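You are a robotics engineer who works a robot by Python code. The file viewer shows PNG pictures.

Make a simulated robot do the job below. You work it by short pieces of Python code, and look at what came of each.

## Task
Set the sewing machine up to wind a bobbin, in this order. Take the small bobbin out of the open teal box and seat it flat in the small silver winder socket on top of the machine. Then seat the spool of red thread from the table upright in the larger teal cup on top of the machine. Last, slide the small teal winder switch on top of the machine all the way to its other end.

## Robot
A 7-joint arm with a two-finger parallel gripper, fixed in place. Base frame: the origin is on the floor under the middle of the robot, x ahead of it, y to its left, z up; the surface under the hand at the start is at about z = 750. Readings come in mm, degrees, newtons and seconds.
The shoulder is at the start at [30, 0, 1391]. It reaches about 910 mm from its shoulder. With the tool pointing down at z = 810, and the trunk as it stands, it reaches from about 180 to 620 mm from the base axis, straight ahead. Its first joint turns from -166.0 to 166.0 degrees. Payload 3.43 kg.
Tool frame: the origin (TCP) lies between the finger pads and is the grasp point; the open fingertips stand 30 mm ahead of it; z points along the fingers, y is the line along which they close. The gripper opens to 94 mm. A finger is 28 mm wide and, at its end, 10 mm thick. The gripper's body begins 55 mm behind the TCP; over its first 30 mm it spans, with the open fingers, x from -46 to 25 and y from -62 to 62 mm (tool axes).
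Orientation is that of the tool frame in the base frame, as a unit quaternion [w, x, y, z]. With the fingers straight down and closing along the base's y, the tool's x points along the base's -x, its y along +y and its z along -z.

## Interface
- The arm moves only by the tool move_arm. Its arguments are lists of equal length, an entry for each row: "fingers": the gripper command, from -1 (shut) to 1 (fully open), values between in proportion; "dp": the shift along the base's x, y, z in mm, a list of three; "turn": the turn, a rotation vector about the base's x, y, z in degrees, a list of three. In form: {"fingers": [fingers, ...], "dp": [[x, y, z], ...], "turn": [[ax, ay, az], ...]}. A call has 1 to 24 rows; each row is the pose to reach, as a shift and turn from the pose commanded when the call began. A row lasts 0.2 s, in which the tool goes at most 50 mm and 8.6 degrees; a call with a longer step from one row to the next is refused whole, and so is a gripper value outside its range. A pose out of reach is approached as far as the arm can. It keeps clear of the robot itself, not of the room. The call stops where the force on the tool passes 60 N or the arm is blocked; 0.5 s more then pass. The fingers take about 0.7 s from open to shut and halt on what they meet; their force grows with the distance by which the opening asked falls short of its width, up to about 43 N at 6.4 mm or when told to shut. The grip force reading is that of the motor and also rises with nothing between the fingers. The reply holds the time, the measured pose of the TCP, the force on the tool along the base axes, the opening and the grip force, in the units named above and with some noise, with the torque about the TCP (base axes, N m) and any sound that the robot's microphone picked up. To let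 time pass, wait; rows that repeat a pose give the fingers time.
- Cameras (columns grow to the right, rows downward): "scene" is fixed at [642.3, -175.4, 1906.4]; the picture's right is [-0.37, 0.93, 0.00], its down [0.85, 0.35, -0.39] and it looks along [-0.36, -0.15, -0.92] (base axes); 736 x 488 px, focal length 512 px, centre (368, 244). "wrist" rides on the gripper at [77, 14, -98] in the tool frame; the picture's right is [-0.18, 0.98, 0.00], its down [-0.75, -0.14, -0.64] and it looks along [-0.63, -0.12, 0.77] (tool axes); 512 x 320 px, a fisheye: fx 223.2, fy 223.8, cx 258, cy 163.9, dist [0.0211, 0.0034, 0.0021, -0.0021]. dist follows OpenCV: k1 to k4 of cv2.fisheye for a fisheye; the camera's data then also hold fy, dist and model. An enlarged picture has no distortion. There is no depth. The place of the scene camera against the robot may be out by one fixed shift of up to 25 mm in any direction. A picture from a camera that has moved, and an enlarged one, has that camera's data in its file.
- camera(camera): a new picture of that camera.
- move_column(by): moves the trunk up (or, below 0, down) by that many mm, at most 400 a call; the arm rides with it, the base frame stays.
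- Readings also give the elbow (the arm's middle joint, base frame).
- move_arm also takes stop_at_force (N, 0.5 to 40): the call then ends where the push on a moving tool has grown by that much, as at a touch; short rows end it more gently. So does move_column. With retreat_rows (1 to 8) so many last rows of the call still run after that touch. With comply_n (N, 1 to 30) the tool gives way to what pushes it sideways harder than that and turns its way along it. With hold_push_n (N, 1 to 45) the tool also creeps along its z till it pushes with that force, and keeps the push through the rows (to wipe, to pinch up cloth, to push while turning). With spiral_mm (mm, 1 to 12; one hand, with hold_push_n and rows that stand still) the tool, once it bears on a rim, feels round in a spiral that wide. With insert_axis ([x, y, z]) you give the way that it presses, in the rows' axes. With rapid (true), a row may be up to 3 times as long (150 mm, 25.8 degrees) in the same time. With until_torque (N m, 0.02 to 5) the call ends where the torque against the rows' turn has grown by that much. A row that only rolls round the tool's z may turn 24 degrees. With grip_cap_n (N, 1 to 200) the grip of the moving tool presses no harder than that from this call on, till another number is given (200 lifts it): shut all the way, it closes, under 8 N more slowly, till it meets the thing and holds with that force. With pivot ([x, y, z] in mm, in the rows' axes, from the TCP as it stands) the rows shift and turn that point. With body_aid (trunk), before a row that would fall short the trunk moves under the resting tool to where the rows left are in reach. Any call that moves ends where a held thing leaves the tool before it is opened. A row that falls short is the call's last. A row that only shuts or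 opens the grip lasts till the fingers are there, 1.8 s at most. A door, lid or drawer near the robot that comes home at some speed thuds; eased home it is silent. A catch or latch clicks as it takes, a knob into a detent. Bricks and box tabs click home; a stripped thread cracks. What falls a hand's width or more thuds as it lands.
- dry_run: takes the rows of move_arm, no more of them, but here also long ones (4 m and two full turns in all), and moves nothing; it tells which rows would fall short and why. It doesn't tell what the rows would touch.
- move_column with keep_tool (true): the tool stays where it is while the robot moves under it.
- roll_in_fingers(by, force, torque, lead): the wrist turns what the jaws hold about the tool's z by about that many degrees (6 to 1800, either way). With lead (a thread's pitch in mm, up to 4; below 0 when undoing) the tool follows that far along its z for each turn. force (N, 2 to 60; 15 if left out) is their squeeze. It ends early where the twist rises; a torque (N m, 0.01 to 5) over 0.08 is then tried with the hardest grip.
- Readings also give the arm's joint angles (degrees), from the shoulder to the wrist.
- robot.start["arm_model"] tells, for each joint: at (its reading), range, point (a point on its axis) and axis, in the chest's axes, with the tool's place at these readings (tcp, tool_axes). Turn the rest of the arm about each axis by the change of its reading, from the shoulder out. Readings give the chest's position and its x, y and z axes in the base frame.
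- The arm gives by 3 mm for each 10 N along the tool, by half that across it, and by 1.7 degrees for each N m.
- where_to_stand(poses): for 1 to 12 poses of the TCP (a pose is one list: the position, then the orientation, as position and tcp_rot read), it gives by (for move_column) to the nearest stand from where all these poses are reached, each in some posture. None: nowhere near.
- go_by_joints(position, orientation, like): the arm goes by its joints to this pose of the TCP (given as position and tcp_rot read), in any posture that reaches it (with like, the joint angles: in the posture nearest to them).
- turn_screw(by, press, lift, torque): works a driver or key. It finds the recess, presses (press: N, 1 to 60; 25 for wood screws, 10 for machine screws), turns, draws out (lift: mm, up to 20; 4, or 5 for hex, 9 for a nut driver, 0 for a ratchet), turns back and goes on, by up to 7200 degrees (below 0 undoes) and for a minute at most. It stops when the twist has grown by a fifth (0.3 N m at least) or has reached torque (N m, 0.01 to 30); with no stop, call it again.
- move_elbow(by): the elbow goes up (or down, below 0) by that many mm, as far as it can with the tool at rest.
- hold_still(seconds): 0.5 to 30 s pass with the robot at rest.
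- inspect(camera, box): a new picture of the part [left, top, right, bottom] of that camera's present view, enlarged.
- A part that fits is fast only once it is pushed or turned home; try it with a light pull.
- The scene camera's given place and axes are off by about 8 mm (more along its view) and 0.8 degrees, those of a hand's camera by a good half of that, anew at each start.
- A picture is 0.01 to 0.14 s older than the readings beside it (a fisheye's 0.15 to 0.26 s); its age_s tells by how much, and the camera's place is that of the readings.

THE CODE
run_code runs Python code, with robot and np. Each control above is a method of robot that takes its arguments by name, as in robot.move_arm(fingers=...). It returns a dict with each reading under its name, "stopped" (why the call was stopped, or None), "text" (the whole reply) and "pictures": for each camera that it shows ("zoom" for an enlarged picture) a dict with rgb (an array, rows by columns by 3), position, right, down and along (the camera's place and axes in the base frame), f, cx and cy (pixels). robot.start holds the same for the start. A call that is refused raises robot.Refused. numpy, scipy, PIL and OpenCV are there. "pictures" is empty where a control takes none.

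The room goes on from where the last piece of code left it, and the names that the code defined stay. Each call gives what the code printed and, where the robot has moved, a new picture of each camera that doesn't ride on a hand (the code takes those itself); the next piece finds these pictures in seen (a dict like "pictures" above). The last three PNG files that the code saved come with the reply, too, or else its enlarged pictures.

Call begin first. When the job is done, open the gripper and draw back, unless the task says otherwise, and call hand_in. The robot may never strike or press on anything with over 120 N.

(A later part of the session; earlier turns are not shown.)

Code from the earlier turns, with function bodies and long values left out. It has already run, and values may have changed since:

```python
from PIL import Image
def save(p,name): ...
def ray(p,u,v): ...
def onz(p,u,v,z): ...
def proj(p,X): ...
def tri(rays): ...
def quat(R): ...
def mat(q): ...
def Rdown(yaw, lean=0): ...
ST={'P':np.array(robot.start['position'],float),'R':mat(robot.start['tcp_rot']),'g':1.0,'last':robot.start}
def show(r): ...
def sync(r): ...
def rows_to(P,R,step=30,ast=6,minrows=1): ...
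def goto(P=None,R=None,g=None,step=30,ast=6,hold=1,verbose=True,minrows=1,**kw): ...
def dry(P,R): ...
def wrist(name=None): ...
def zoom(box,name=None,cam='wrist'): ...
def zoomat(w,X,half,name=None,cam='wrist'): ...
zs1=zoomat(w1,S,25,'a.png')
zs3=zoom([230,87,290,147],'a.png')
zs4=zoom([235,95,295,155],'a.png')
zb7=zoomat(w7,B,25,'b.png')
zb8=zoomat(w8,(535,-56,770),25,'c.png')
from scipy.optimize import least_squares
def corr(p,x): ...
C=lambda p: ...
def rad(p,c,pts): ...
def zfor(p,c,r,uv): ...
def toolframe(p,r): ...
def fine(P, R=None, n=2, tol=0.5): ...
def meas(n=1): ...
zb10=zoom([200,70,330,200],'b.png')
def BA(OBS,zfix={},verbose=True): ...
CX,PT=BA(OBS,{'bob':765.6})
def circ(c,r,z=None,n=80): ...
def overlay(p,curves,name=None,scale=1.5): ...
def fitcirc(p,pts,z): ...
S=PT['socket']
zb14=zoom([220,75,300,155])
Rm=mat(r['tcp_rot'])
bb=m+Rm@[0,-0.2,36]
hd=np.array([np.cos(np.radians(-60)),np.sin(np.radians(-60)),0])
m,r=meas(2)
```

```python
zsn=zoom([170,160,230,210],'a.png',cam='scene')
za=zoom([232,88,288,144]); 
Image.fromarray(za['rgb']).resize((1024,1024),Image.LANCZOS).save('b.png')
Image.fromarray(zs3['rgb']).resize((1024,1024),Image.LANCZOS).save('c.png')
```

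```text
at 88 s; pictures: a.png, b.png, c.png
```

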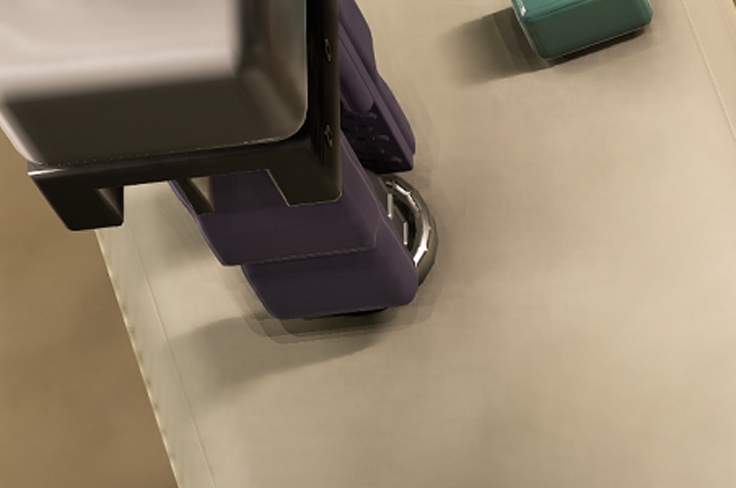

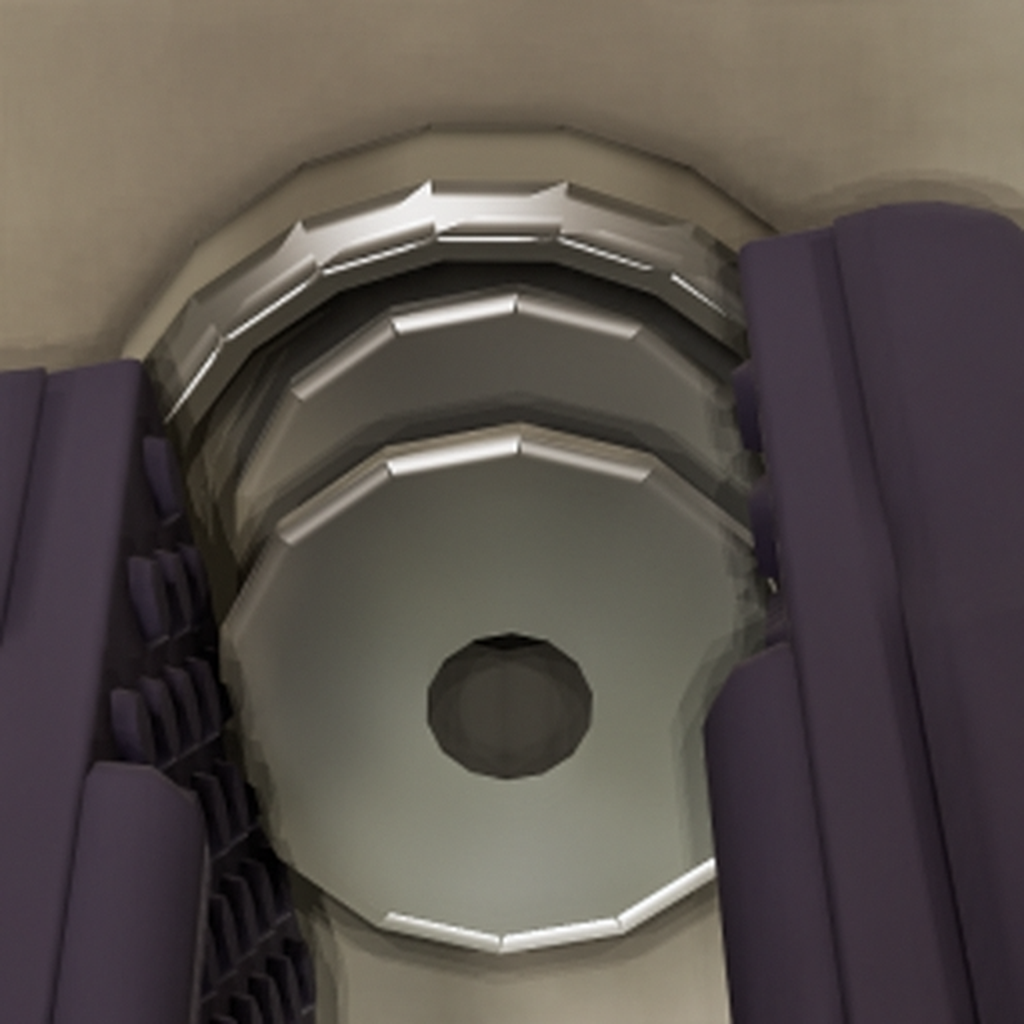

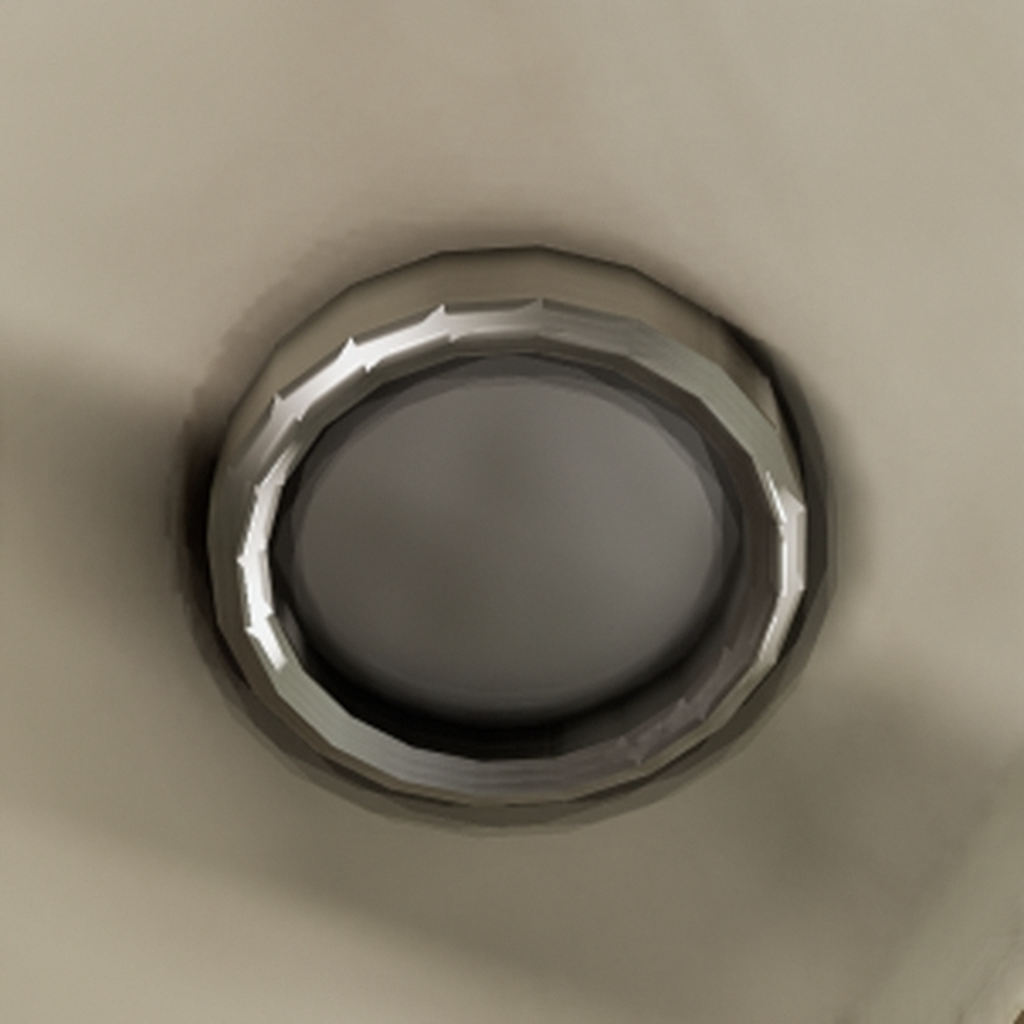

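```python
def polyfit(p,pts,idx,N,r=None,z=None,init=None,sc=2):
    pts=(np.array(pts,float)+0.5)/sc-0.5; idx=np.array(idx)
    best=None
    for sgn in(1,-1):
      for a0 in np.linspace(0,2*np.pi,8,endpoint=False):
        def model(x):
            rr=r if r is not None else x[3]; zz=z if z is not None else x[3]
            a=x[2]+sgn*idx*2*np.pi/N
            return np.stack([x[0]+rr*np.cos(a),x[1]+rr*np.sin(a),np.full(len(a),zz)],1)
        s=least_squares(lambda x:(proj(C(p),model(x))-pts).ravel(),[init[0],init[1],a0,init[2] if z is None else 14])
        if best is None or s.cost<best.cost: best=s
    return best.x,np.sqrt(2*best.cost/len(pts))
for N in (16,18,20):
    print(N,polyfit(zs3,[(248,628),(240,555),(277,398),(352,338),(443,306),(541,299),(805,510),(705,715),(640,765)],[-3,-2,0,1,2,3,7,10,11],N,z=1036.5,init=S))
pz=[(190,297),(301,223),(431,181),(567,183),(695,225)]
for rr in (15,15.3,15.6): print(rr,polyfit(za,pz,range(5),18,r=rr,init=S))
print('inner',polyfit(za,[(238,358),(330,295),(440,262),(558,263),(663,298)],range(5),18,z=1038,init=S))
print('bob top',polyfit(za,[(220,640),(277,530),(387,458),(521,424),(651,467),(621,930),(501,952),(385,925)],[-3,-2,-1,0,1,6,7,8],14,r=10.4,init=S+[0,0,12]))
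print('bob bot',polyfit(za,[(292,385),(392,315),(517,288),(637,325)],[-2,-1,0,1],14,r=10.4,init=S))
```

```text
16 (array([ 295.42, -645.17,   -0.77,  -14.66]), np.float64(31.54986017420639))
18 (array([ 294.01, -646.47,    2.2 ,   14.95]), np.float64(10.467226743966684))
20 (array([ 292.65, -647.64,    5.2 ,  -15.11]), np.float64(6.155620427709816))
15 (array([ 293.73, -648.06,    2.74, 1032.01]), np.float64(2.1180114062890993))
15.3 (array([ 294.22, -649.45,    2.74, 1029.25]), np.float64(2.118011406289129))
15.6 (array([ 294.72, -650.85,    2.74, 1026.5 ]), np.float64(2.1180114062889244))
inner (array([ 293.02, -645.96,    5.88,  -12.27]), np.float64(1.6080885441202808))
bob top (array([ 292.92, -643.47,    1.87, 1052.84]), np.float64(2.18833178163615))
bob bot (array([ 293.36, -645.04,    1.86, 1038.66]), np.float64(1.2363711740363674))
at 88 s; pictures: none, as the robot has not moved
```

```python
def bp(p,pts,z,sc=2):
    pts=(np.array(pts,float)+0.5)/sc-0.5
    c,rr,e=fitcirc(p,pts,z); X=np.array([onz(C(p),u,v,z) for u,v in pts])
    print('z',z,'c',c,'r',round(rr,2),'ang',np.degrees(np.arctan2(X[:,1]-c[1],X[:,0]-c[0])),'e',e, 'chords',np.linalg.norm(np.diff(X,axis=0),axis=1)); return X
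bp(zs3,[(248,628),(240,555),(277,398),(352,338),(443,306),(541,299),(805,510),(705,715),(640,765)],1036.5)
bp(zs3,[(273,350),(352,285),(443,253),(540,246),(634,267),(720,316)],1031)
for z in (1036.5,1040,1044):
    bp(za,pz,z)
    bp(za,[(197,243),(303,165),(430,126),(564,126),(690,165)],z-5.5)
```

```text
z 1036.5 c [ 293.24 -647.17 1036.5 ] r 15.05 ang [176.29 158.57 121.48 102.32  83.85  65.07 -11.84 -66.85 -84.87] e [-0.   -0.47  0.41  0.22 -0.08 -0.22  0.03 -0.33  0.41] chords [ 4.59  9.59  5.12  4.86  4.86 18.6  13.77  4.78]
z 1031 c [ 292.48 -648.26 1031.  ] r 15.97 ang [119.33  99.32  81.46  63.72  45.86  26.63] e [-0.03  0.06 -0.02 -0.01 -0.03  0.02] chords [5.56 4.96 4.92 4.95 5.33]
z 1036.5 c [ 293.66 -647.24 1036.5 ] r 15.97 ang [153.24 134.92 116.82  99.07  81.16] e [ 0.03 -0.07  0.04  0.01 -0.01] chords [5.08 5.02 4.94 4.97]
z 1031.0 c [ 293.88 -647.41 1031.  ] r 16.06 ang [154.07 135.58 117.59  99.6   81.66] e [-0.01  0.03 -0.01 -0.02  0.01] chords [5.16 5.03 5.01 5.01]
z 1040 c [ 293.02 -645.43 1040.  ] r 15.55 ang [153.24 134.92 116.82  99.07  81.16] e [ 0.03 -0.07  0.04  0.01 -0.01] chords [4.95 4.89 4.81 4.84]
z 1034.5 c [ 293.25 -645.66 1034.5 ] r 15.65 ang [154.07 135.58 117.59  99.6   81.66] e [-0.01  0.03 -0.01 -0.02  0.01] chords [5.03 4.9  4.89 4.88]
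z 1044 c [ 292.28 -643.35 1044.  ] r 15.07 ang [153.24 134.92 116.82  99.07  81.16] e [ 0.03 -0.07  0.04  0.01 -0.01] chords [4.79 4.74 4.66 4.69]
z 1038.5 c [ 292.54 -643.67 1038.5 ] r 15.19 ang [154.07 135.58 117.59  99.6   81.66] e [-0.01  0.03 -0.01 -0.02  0.01] chords [4.88 4.75 4.74 4.74]
at 88 s; pictures: none, as the robot has not moved
```

```python
def probe(d,n,F=2.0,**kw):
    d=np.array(d,float)
    r=robot.move_arm(fingers=[ST['g']]*n,dp=[(d*(j+1)/n).tolist() for j in range(n)],turn=[[0,0,0]]*n,stop_at_force=F,**kw)
    r2=robot.hold_still(seconds=0.6)
    print('stop' if r['stopped'] else 'free',np.array(r['position']),r['force'],'->',np.array(r2['position']),r2.get('mean force'),r2['ft_torque'],'w',r2['grip_width'])
    if 'sound' in r['text'] or 'hear' in r['text']: print(r['text'])
    ST['P']=np.array(r2['position'],float); ST['last']=r2
    return r,r2
sd=np.array([-hd[1],hd[0],0])
probe(1.3*hd,3,3)
zoom([232,88,288,144],'a.png')
probe(3.5*sd,8,2.5)
zoom([232,88,288,144],'b.png')
probe(-7*sd,16,2.5)
zoom([232,88,288,144],'c.png')
```

```text
free [ 294.2 -646.7 1074.7] [0.2, 0.3, 0.5] -> [ 294.1 -646.7 1074.7] [0.26, -0.37, 1.04] [0.03, -0.01, -0.01] w 19.5
stop [ 294.3 -646.5 1074.7] [-2.0, 1.5, 1.7] -> [ 294.3 -646.5 1074.7] [-1.26, 0.86, 0.67] [0.03, 0.05, -0.01] w 19.5
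stop [ 291.2 -647.6 1076.1] [0.2, 1.6, 0.2] -> [ 291.2 -647.6 1076.1] [0.21, 1.53, 1.54] [0.0, 0.0, 0.04] w 19.5
at 95 s; pictures: scene, a.png, b.png, c.png
```

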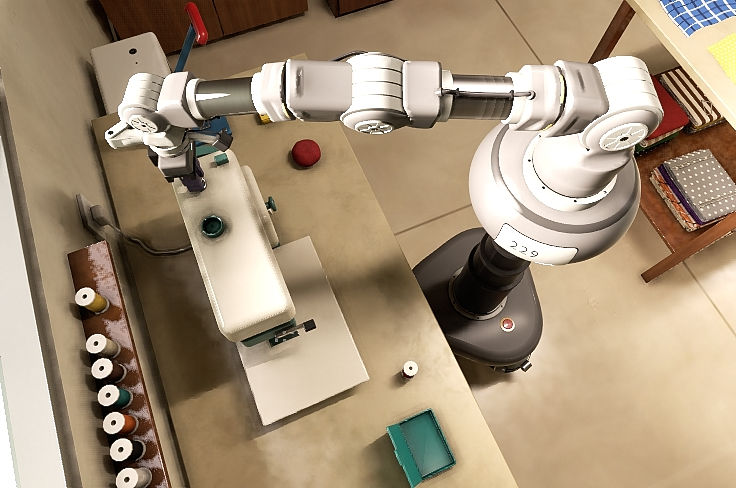

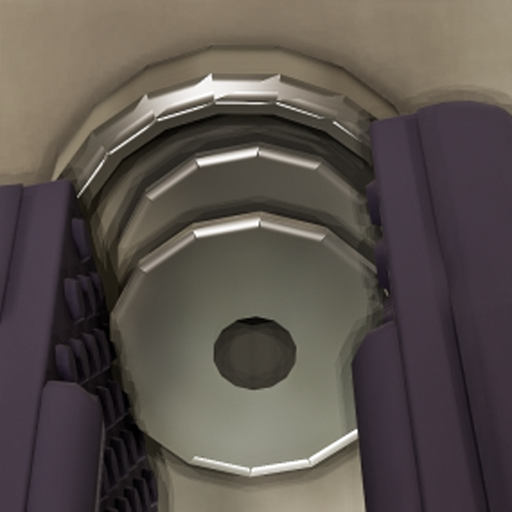

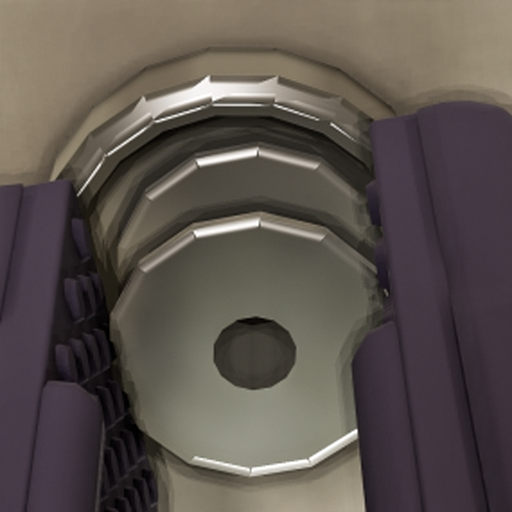

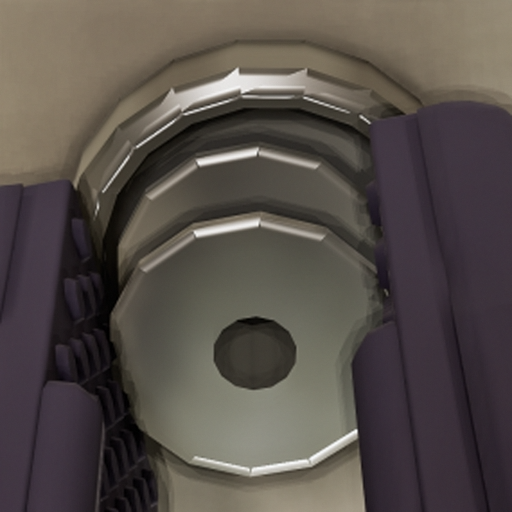

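```python
probe(np.array([292.8,-646.0,1076.3])-ST['P'],4,6)
zoom([232,88,288,144],'a.png')
```

```text
free [ 292.5 -647.2 1074.5] [0.7, 0.8, 0.4] -> [ 292.7 -647.1 1074.5] [-0.33, -0.54, 1.28] [-0.01, 0.02, -0.03] w 19.5
at 97 s; pictures: scene, a.png
```

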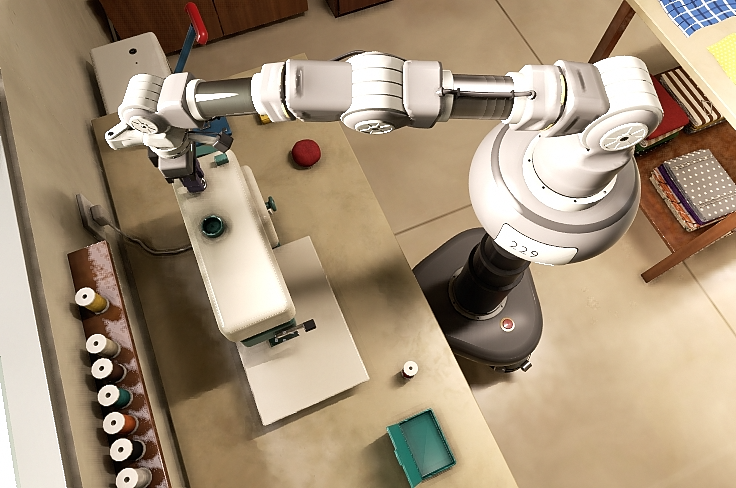

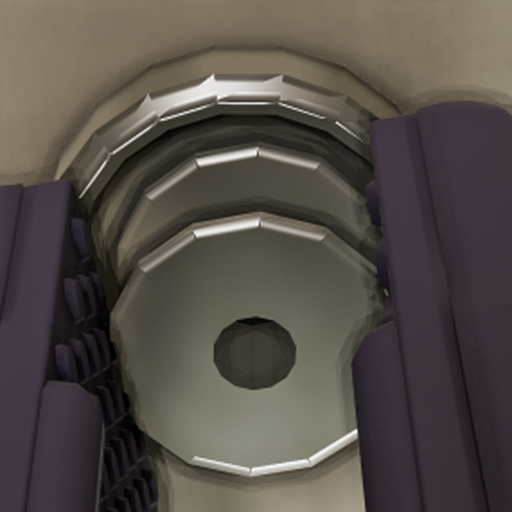

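```python
probe(-0.8*sd-0.7*hd+[0,0,0.8],3,6)
zoom([232,88,288,144],'a.png')
r,r2=probe([0,0,-7],14,5,comply_n=1); print(r['text'])
zoom([232,88,288,144],'b.png')
```

```text
free [ 291.3 -645.7 1075.2] [0.1, 0.0, -0.1] -> [ 291.3 -645.9 1075.4] [0.1, -0.29, -0.09] [0.0, -0.01, -0.01] w 19.5
free [ 291.2 -645.6 1074.9] [0.8, 0.2, 1.6] -> [ 291.2 -645.6 1074.9] [-0.24, -0.2, 1.36] [0.06, 0.03, -0.01] w 19.5
time_s: 101.5
position: [291.2, -645.6, 1074.9]
tcp_rot: [-0.002, 0.502, 0.865, 0.0]
force: [0.8, 0.2, 1.6]
ft_torque: [0.01, 0.04, -0.01]
grip_width: 19.5
grasp_force: 10.0
joint angles: [63.5, 77.3, -19.4, 28.0, 19.3, 76.4, -12.5]
elbow: [180.6, -330.6, 1326.8]
joints allow a turn about the tool's z of: [190.0, -170.0]
trunk travel left (down, up): [-290.0, 300.0]
chest position: [1.1, -0.1, 1280.2]
chest axes: [[1.0, 0.0, -0.0001], [0.0, 1.0, 0.0002], [0.0001, -0.0002, 1.0]]
at 102 s; pictures: scene, a.png, b.png
```

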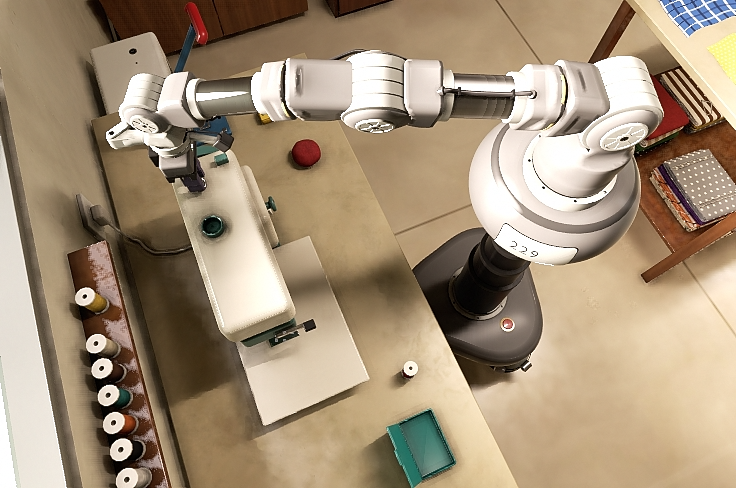

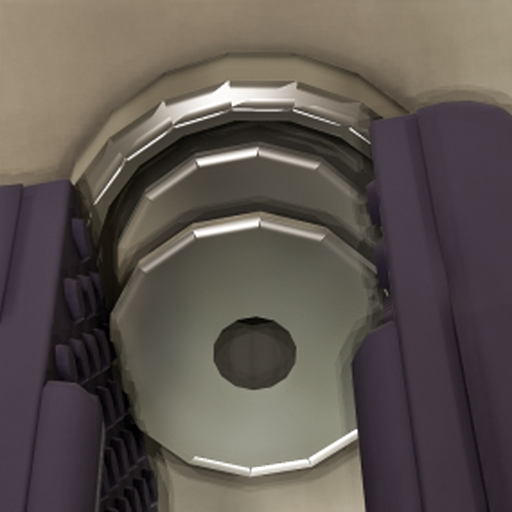

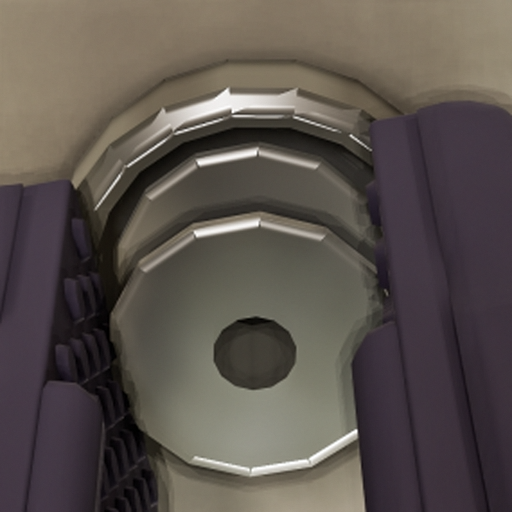

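```python
probe(0.4*sd+0.4*hd+[0,0,0.8],3,6)
zoom([232,88,288,144],'a.png')
r,r2=probe([0,0,-6],12,6)
zoom([232,88,288,144],'b.png')
```

```text
free [ 291.3 -646.  1075.3] [-0.3, -0.4, 0.0] -> [ 291.3 -646.  1075.4] [-0.05, -0.05, 0.21] [0.02, 0.01, -0.02] w 19.5
stop [ 291.5 -646.2 1074.9] [0.1, 0.4, 1.1] -> [ 291.5 -646.2 1074.9] [-0.07, 0.38, 1.35] [-0.01, 0.0, -0.03] w 19.5
at 107 s; pictures: scene, a.png, b.png
```

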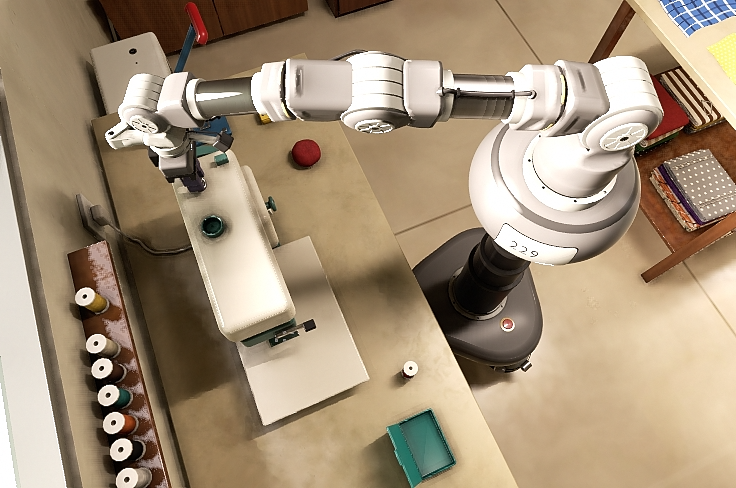

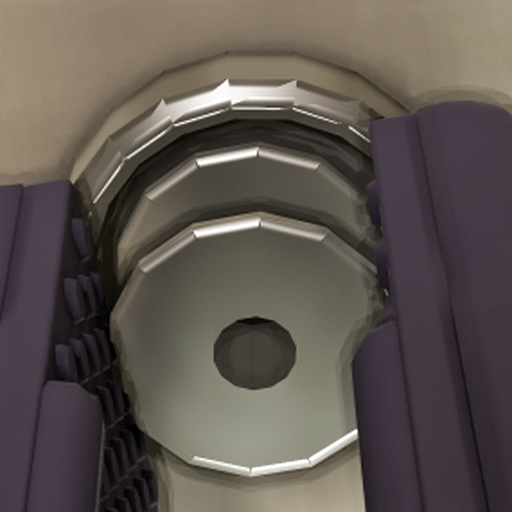

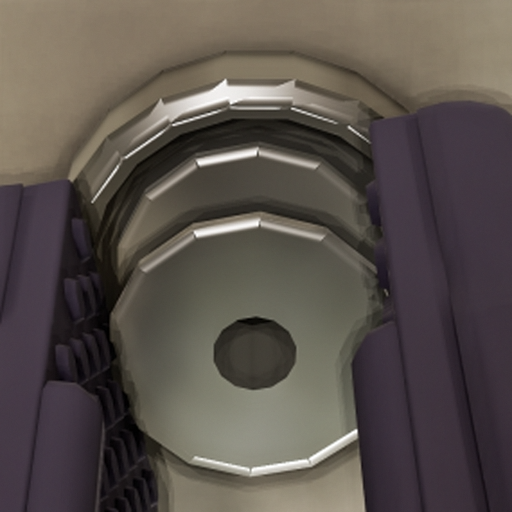

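```python
ST['g']=36/47-1
r=robot.move_arm(fingers=[24/47-1,24/47-1,24/47-1,30/47-1,ST['g'],ST['g']],dp=[[0,0,0]]*6,turn=[[0,0,0]]*6); print(r['text'])
zr=zoom([232,88,288,144],'a.png')
sync(r)
r=goto(ST['P']+[0,0,30],step=6,hold=2)
m,r=meas()
zr2=zoom([230,65,290,125],'b.png')
```

```text
time_s: 108.9
position: [291.1, -647.3, 1074.6]
tcp_rot: [-0.002, 0.502, 0.865, 0.0]
force: [-0.8, -0.5, 0.5]
mean force: [0.04, -0.07, 0.24]
ft_torque: [0.03, 0.0, -0.01]
grip_width: 36.5
grasp_force: 0.1
joint angles: [63.6, 77.7, -19.3, 27.1, 19.3, 76.8, -12.3]
elbow: [179.6, -332.7, 1325.0]
joints allow a turn about the tool's z of: [190.0, -170.0]
trunk travel left (down, up): [-290.0, 300.0]
chest position: [1.2, -0.2, 1280.3]
chest axes: [[1.0, 0.0, -0.0002], [0.0, 1.0, 0.0003], [0.0002, -0.0003, 1.0]]
t 110.4 pos [ 292.8 -645.6 1104.3] F [0.0, -1.3, 0.2] T [-0.01, 0.0, -0.04] w 36.5 gf 0.1 stop None
  err [ 1.7  1.7 -0.3] [0.06 0.1  0.  ] j [63.7, 75.5, -19.4, 26.5, 18.9, 79.6, -12.1]
at 111 s; pictures: scene, a.png, b.png
```

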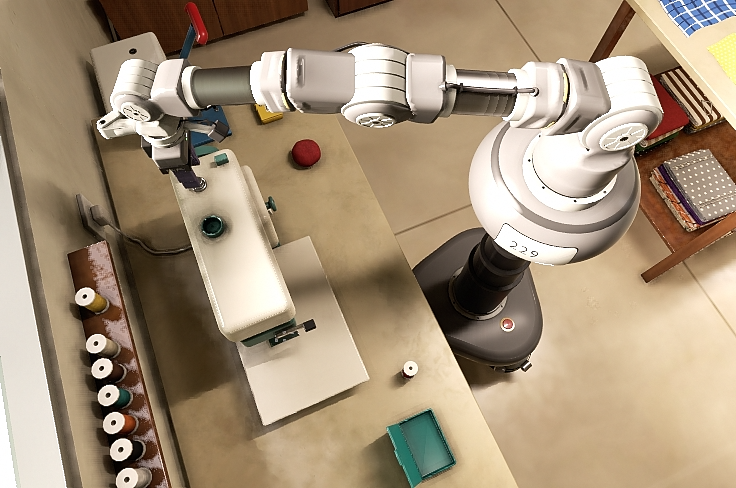

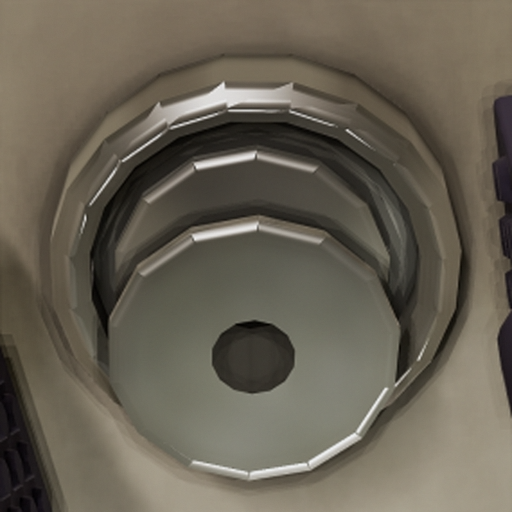

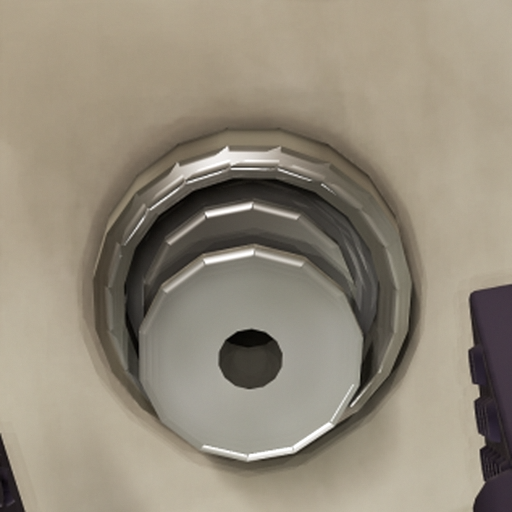

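```python
goto(ST['P']+[0,10,20],step=10,g=1,hold=3)
goto((330,-605,1110),Rdown(-135,0),step=15,hold=2)
m,r=meas()
w17=wrist('c.png')
zs17=zoomat(C(w17),(293,-646,1043),24,'a.png')
zsn=zoom([175,165,225,203],'b.png',cam='scene')
```

```text
t 112.2 pos [ 291.7 -635.8 1124.8] F [-0.1, 0.0, -0.4] T [-0.04, -0.01, 0.0] w 93.7 gf 0.1 stop None
  err [0.6 1.5 0.2] [0. 0. 0.] j [62.1, 70.0, -19.4, 34.8, 18.7, 77.2, -13.0]
t 115.3 pos [ 330.2 -603.5 1110.2] F [0.3, 0.1, 0.5] T [0.02, 0.01, 0.01] w 93.7 gf 0.1 stop None
  err [0.2 1.5 0.2] [-0.57 -0.11  0.03] j [52.8, 67.6, -29.7, 46.0, 28.8, 71.4, 60.1]
at 116 s; pictures: scene, c.png, a.png, b.png
```

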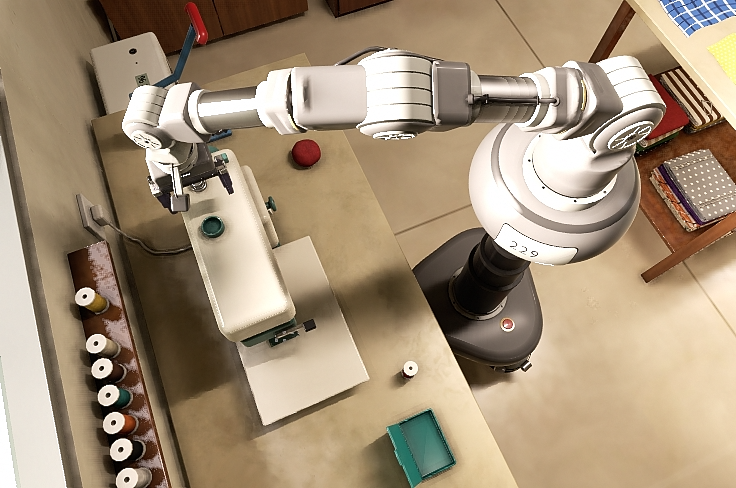

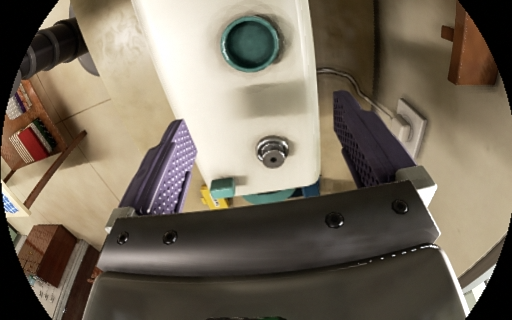

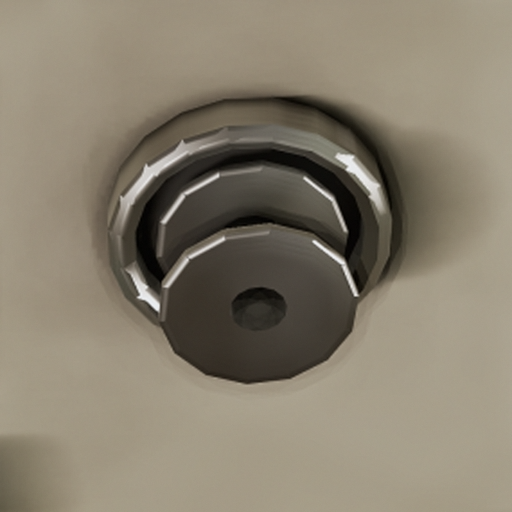

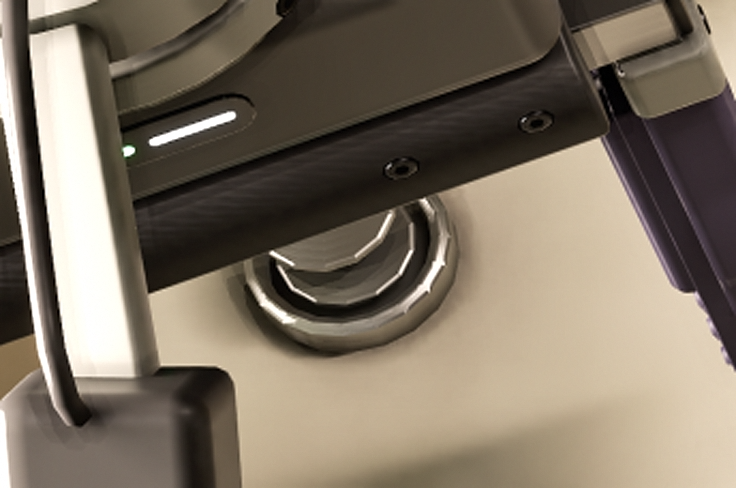

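```python
zc17=zoomat(C(w17),PT['cup'],38)
def big(p,name,box=None,gam=0.55,size=1024):
    a=(255*(p['rgb']/255.)**gam).astype(np.uint8); im=Image.fromarray(a)
    if box: im=im.crop(box)
    im.resize((size,size),Image.LANCZOS).save(name)
big(zs4,'a.png'); big(zs17,'b.png'); big(zs1,'c.png')
```

```text
at 116 s; pictures: a.png, b.png, c.png
```

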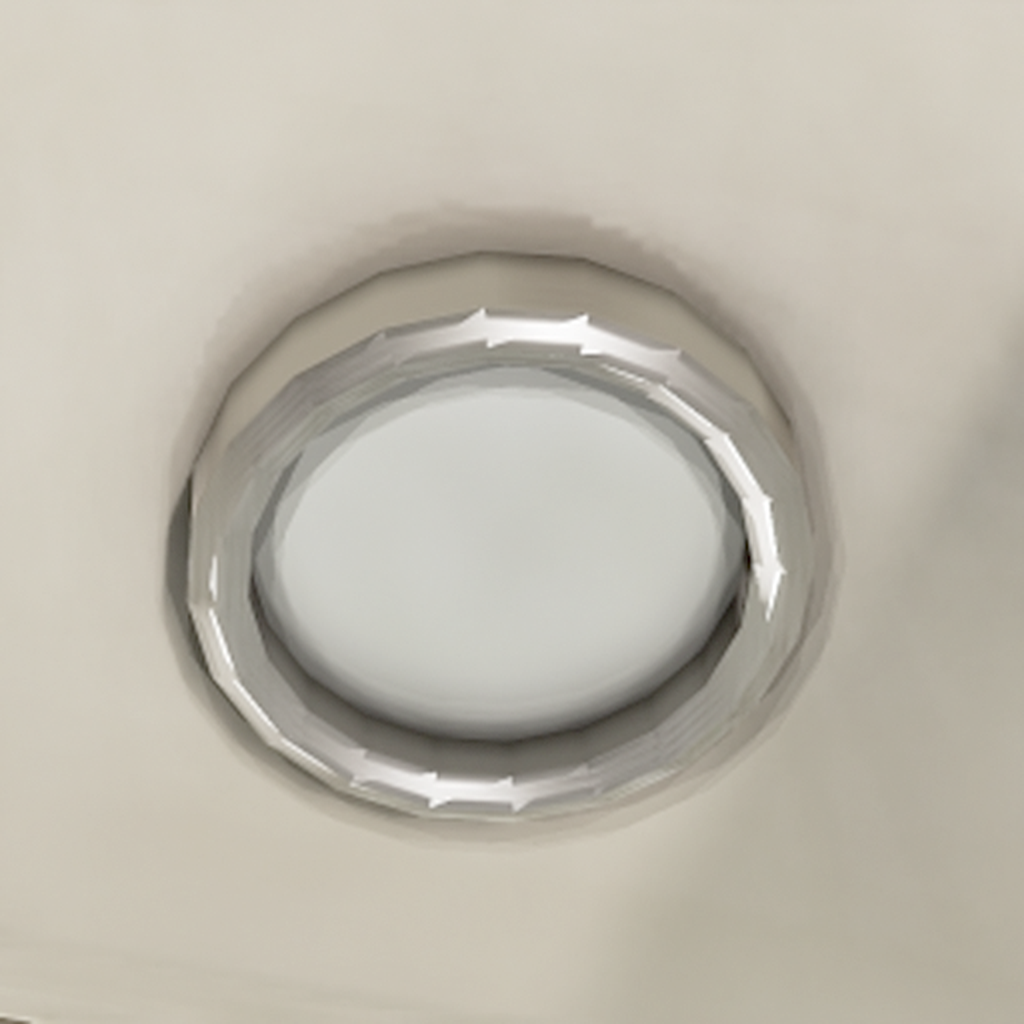

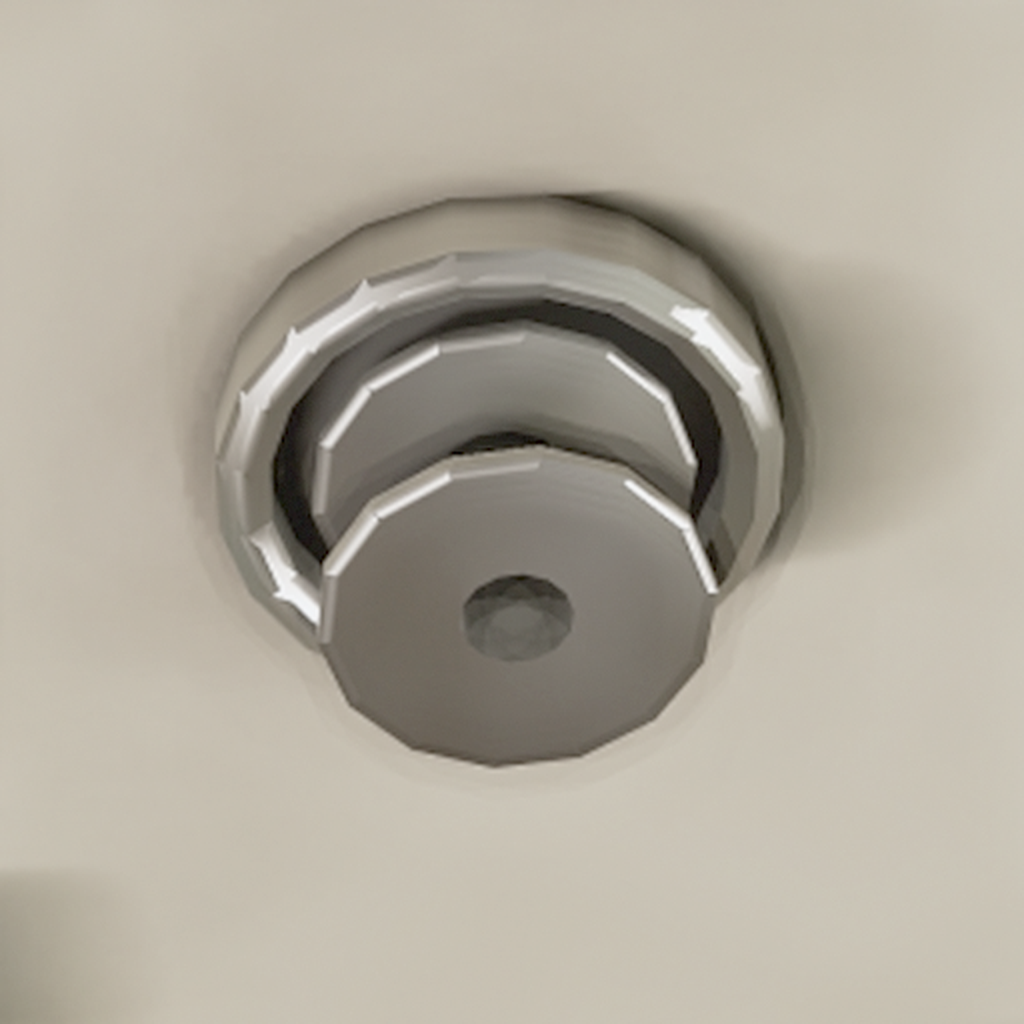

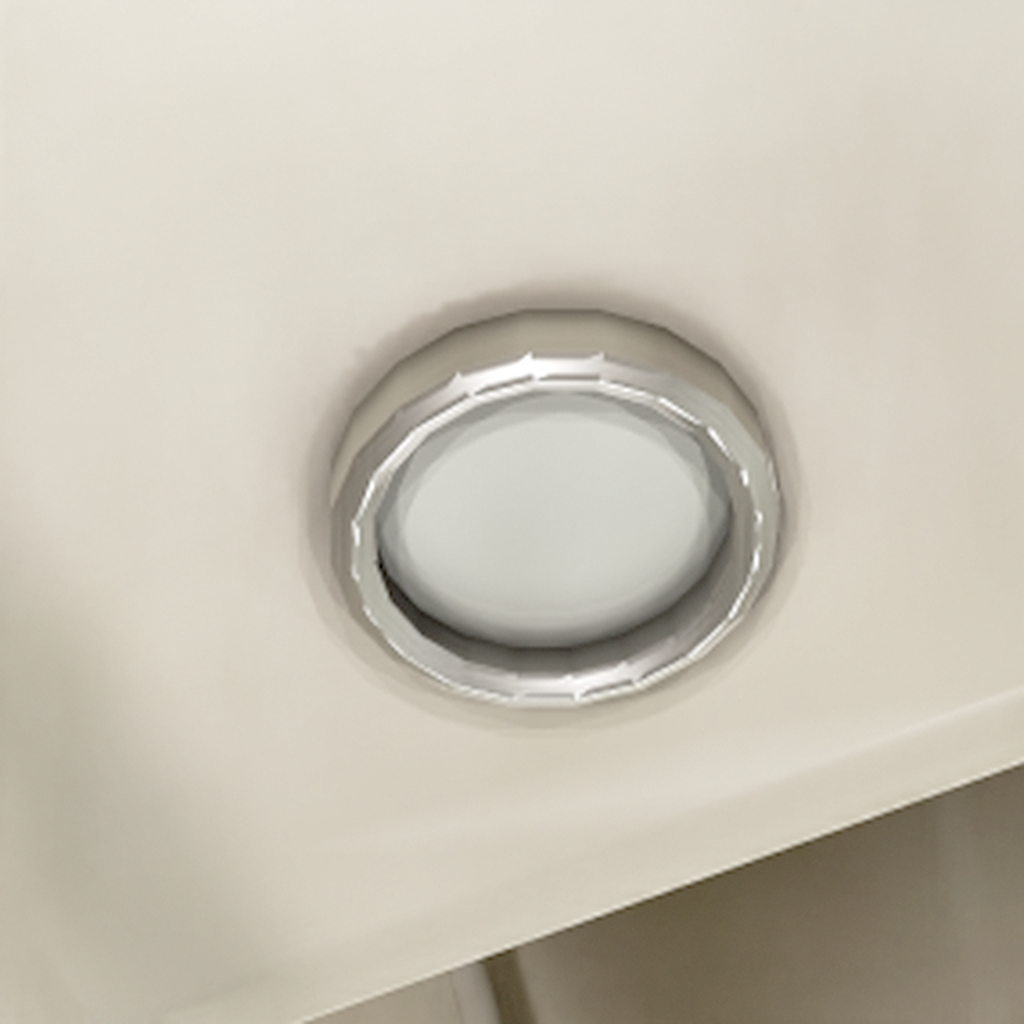

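```python
big(zr,'a.png'); big(zr2,'b.png')
def px(pts,sc=2): return (np.array(pts,float)+0.5)/sc-0.5
b4=[(192,475),(230,385),(295,318),(380,272),(483,252),(586,259),(678,293),(748,350)]
b17=[(215,430),(240,335),(290,273),(360,226),(447,199),(555,196),(635,217),(702,262),(752,325)]
b1=[(332,470),(352,415),(392,365),(452,328),(520,310),(595,310),(665,328),(722,365),(760,415)]
for p,b in((zs4,b4),(zs17,b17),(zs1,b1)):
    for z in (1031,1034): bp(p,b,z)
print('floor')
for z in (1031,1033,1035): bp(zs4,[(262,600),(310,670),(370,712),(435,735),(513,741),(595,722),(665,685),(725,625)],z)
print('inner')
for z in (1035,1037): bp(zs4,[(250,560),(275,480),(325,420),(400,382),(505,365),(600,378),(680,420),(735,490),(750,560),(735,640),(675,715),(590,765),(513,776),(430,773),(355,750),(290,700),(260,640)],z)
```

```text
z 1031 c [ 294.68 -647.02 1031.  ] r 15.97 ang [-132.34 -153.05 -171.27  171.11  152.67  134.45  116.5    98.79] e [-0.01  0.    0.02  0.04 -0.06 -0.02  0.04 -0.01] chords [5.74 5.06 4.9  5.12 5.04 4.99 4.92]
z 1034 c [ 292.78 -646.06 1034.  ] r 15.67 ang [-132.34 -153.05 -171.27  171.11  152.67  134.45  116.5    98.79] e [-0.01  0.    0.01  0.04 -0.05 -0.02  0.03 -0.01] chords [5.63 4.96 4.81 5.02 4.95 4.89 4.83]
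z 1031 c [ 290.98 -647.75 1031.  ] r 15.64 ang [124.18  99.57  81.42  63.65  45.43  24.04   7.18 -10.61 -29.85] e [ 0.02 -0.   -0.02 -0.   -0.05  0.02  0.1  -0.06 -0.01] chords [6.67 4.93 4.83 4.95 5.8  4.6  4.85 5.22]
z 1034 c [ 292.68 -646.28 1034.  ] r 15.37 ang [124.18  99.57  81.42  63.65  45.43  24.04   7.18 -10.61 -29.85] e [ 0.02 -0.   -0.02 -0.   -0.05  0.02  0.1  -0.06 -0.01] chords [6.56 4.85 4.75 4.86 5.7  4.52 4.76 5.13]
z 1031 c [ 294.29 -647.76 1031.  ] r 15.65 ang [-168.65  173.09  154.74  136.28  118.68   99.82   80.95   61.84   42.71] e [-0.07 -0.04  0.12  0.11 -0.02 -0.12 -0.05 -0.02  0.09] chords [4.95 5.01 5.06 4.81 5.11 5.1  5.19 5.21]
z 1034 c [ 293.27 -645.65 1034.  ] r 15.43 ang [-168.65  173.09  154.74  136.28  118.68   99.82   80.95   61.84   42.71] e [-0.07 -0.04  0.12  0.11 -0.02 -0.12 -0.05 -0.02  0.09] chords [4.88 4.94 4.99 4.74 5.04 5.03 5.11 5.14]
floor
z 1031 c [ 295.89 -647.4  1031.  ] r 13.04 ang [-105.44  -82.26  -63.22  -46.11  -27.32   -7.06   12.58   34.44] e [ 0.02 -0.05 -0.03  0.05  0.09 -0.07 -0.08  0.06] chords [5.24 4.3  3.88 4.28 4.59 4.42 4.94]
z 1033 c [ 294.61 -646.75 1033.  ] r 12.87 ang [-105.44  -82.26  -63.22  -46.11  -27.32   -7.06   12.58   34.44] e [ 0.02 -0.05 -0.03  0.04  0.09 -0.06 -0.08  0.06] chords [5.17 4.24 3.83 4.23 4.54 4.37 4.88]
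z 1035 c [ 293.33 -646.11 1035.  ] r 12.71 ang [-105.44  -82.26  -63.22  -46.11  -27.32   -7.06   12.58   34.44] e [ 0.02 -0.05 -0.03  0.04  0.09 -0.06 -0.07  0.06] chords [5.1  4.19 3.78 4.17 4.48 4.31 4.82]
inner
z 1035 c [ 295.32 -647.5  1035.  ] r 12.94 ang [-127.8  -150.37 -169.4   171.84  148.73  127.69  106.71   83.96   64.31
   41.69   16.47   -7.85  -26.3   -46.26  -65.31  -86.35 -104.93] e [-0.22 -0.03  0.19  0.04 -0.08  0.02  0.06  0.01 -0.1   0.   -0.04  0.15
 -0.17 -0.02  0.18  0.17 -0.19] chords [5.02 4.31 4.26 5.18 4.72 4.73 5.12 4.4  5.06 5.64 5.48 4.16 4.46 4.32
 4.79 4.19]
z 1037 c [ 294.01 -646.84 1037.  ] r 12.77 ang [-127.8  -150.37 -169.4   171.84  148.73  127.69  106.71   83.96   64.31
   41.69   16.47   -7.85  -26.3   -46.26  -65.31  -86.35 -104.93] e [-0.21 -0.03  0.19  0.04 -0.07  0.02  0.06  0.01 -0.1   0.   -0.04  0.15
 -0.17 -0.02  0.18  0.17 -0.18] chords [4.96 4.26 4.2  5.11 4.65 4.67 5.05 4.34 4.99 5.57 5.41 4.1  4.4  4.26
 4.73 4.14]
at 116 s; pictures: a.png, b.png
```

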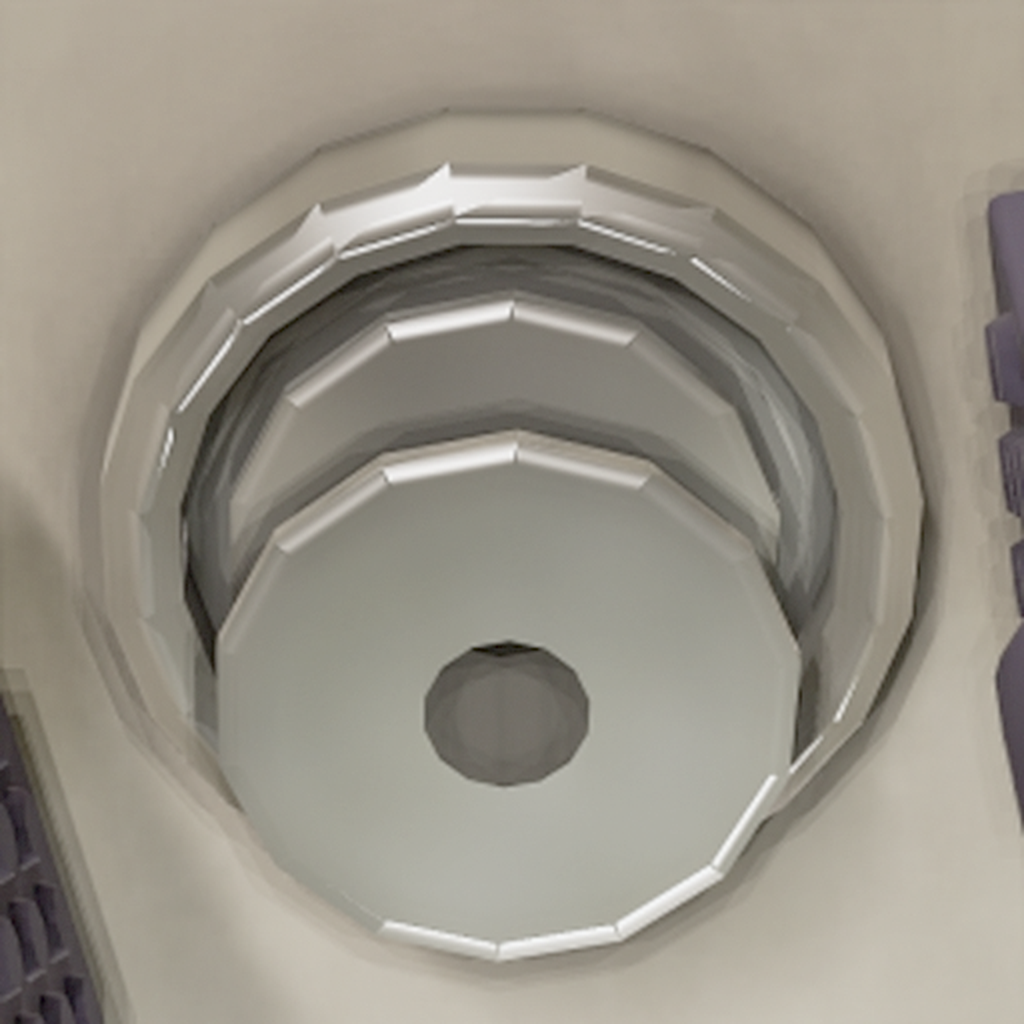

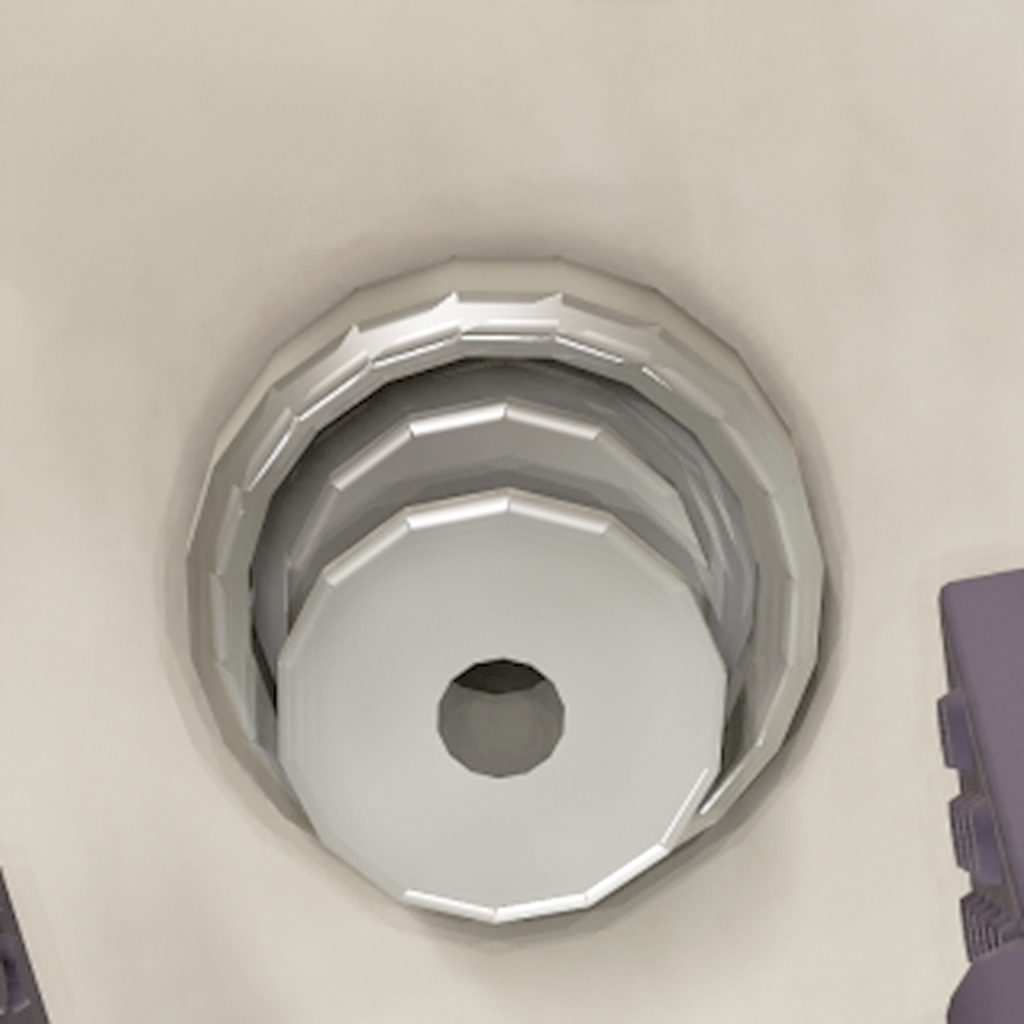

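```python
br=[(102,480),(137,342),(213,228),(320,150),(447,109),(582,109),(707,147),(813,228),(885,345),(922,500)]
br2=[(187,565),(213,453),(272,355),(357,289),(455,257),(560,257),(655,288),(737,350),(795,445),(823,570)]
def basefit(p,b,rr=15.5):
    zs=[1031,1036]; f=[fitcirc(p,px(b),z) for z in zs]
    return fitcirc(p,px(b),1034)
def shifted(p,b,ref=np.array([292.9,-646.0,1034])):
    c,rr,e=fitcirc(p,px(b),1034); q=C(p); q['position']=q['position']+(ref-c); print('base c',c,'r',round(rr,2)); return q
qr,qr2,q17,q4=shifted(zr,br),shifted(zr2,br2),shifted(zs17,b17),shifted(zs4,b4)
print('hole top',tri([ray(qr,*px([(507,713)])[0]),ray(qr2,*px([(501,717)])[0]),ray(q17,*px([(518,617)])[0])]))
def fc(q,pts,z):
    X=np.array([onz(q,u,v,z) for u,v in px(pts)])[:,:2]
    A=np.c_[2*X,np.ones(len(X))]; s=np.linalg.lstsq(A,(X**2).sum(1),rcond=None)[0]
    return np.r_[s[:2],np.sqrt(s[2]+s[0]**2+s[1]**2)]
for z in (1036,1038,1040):
    print(z,fc(qr,[(230,500),(283,390),(384,318),(514,291),(637,322),(733,405),(781,525)],z),fc(qr2,[(288,565),(330,478),(408,420),(506,397),(601,424),(676,490),(713,585)],z),fc(q17,[(313,515),(320,440),(365,380),(437,340),(524,321),(612,345),(672,395),(698,465)],z))
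# the same bobbin on the box floor (z=754.1)
q8=C(zb8);q7=C(zb7)
print(fitcirc(zb10,[(171,205),(180,184),(203,166),(232,161),(258,167),(280,184),(290,205)],754.1)[:2],fitcirc(zb10,[(171,205),(180,184),(203,166),(232,161),(258,167),(280,184),(290,205)],756.1)[:2],onz(C(zb10),231,251,765.6))
```

```text
base c [ 292.78 -646.04 1034.  ] r 15.79
base c [ 293.31 -645.31 1034.  ] r 15.6
base c [ 292.68 -646.28 1034.  ] r 15.37
base c [ 292.78 -646.06 1034.  ] r 15.67
hole top (array([ 292.64, -646.33, 1049.71]), [0.13, 0.21, 0.33])
1036 [ 292.95 -647.21   10.72] [ 292.9  -647.05   10.55] [ 291.27 -647.86   10.73]
1038 [ 292.59 -646.19   10.56] [ 292.6  -646.22   10.42] [ 292.44 -646.84   10.6 ]
1040 [ 292.23 -645.18   10.4 ] [ 292.3  -645.4    10.29] [ 293.61 -645.83   10.47]
(array([551.5 , -55.41, 754.1 ]), np.float64(10.435762122079929)) (array([550.87, -54.49, 756.1 ]), np.float64(10.266742279288417)) [551.43 -55.09 765.6 ]
at 116 s; pictures: none, as the robot has not moved
```

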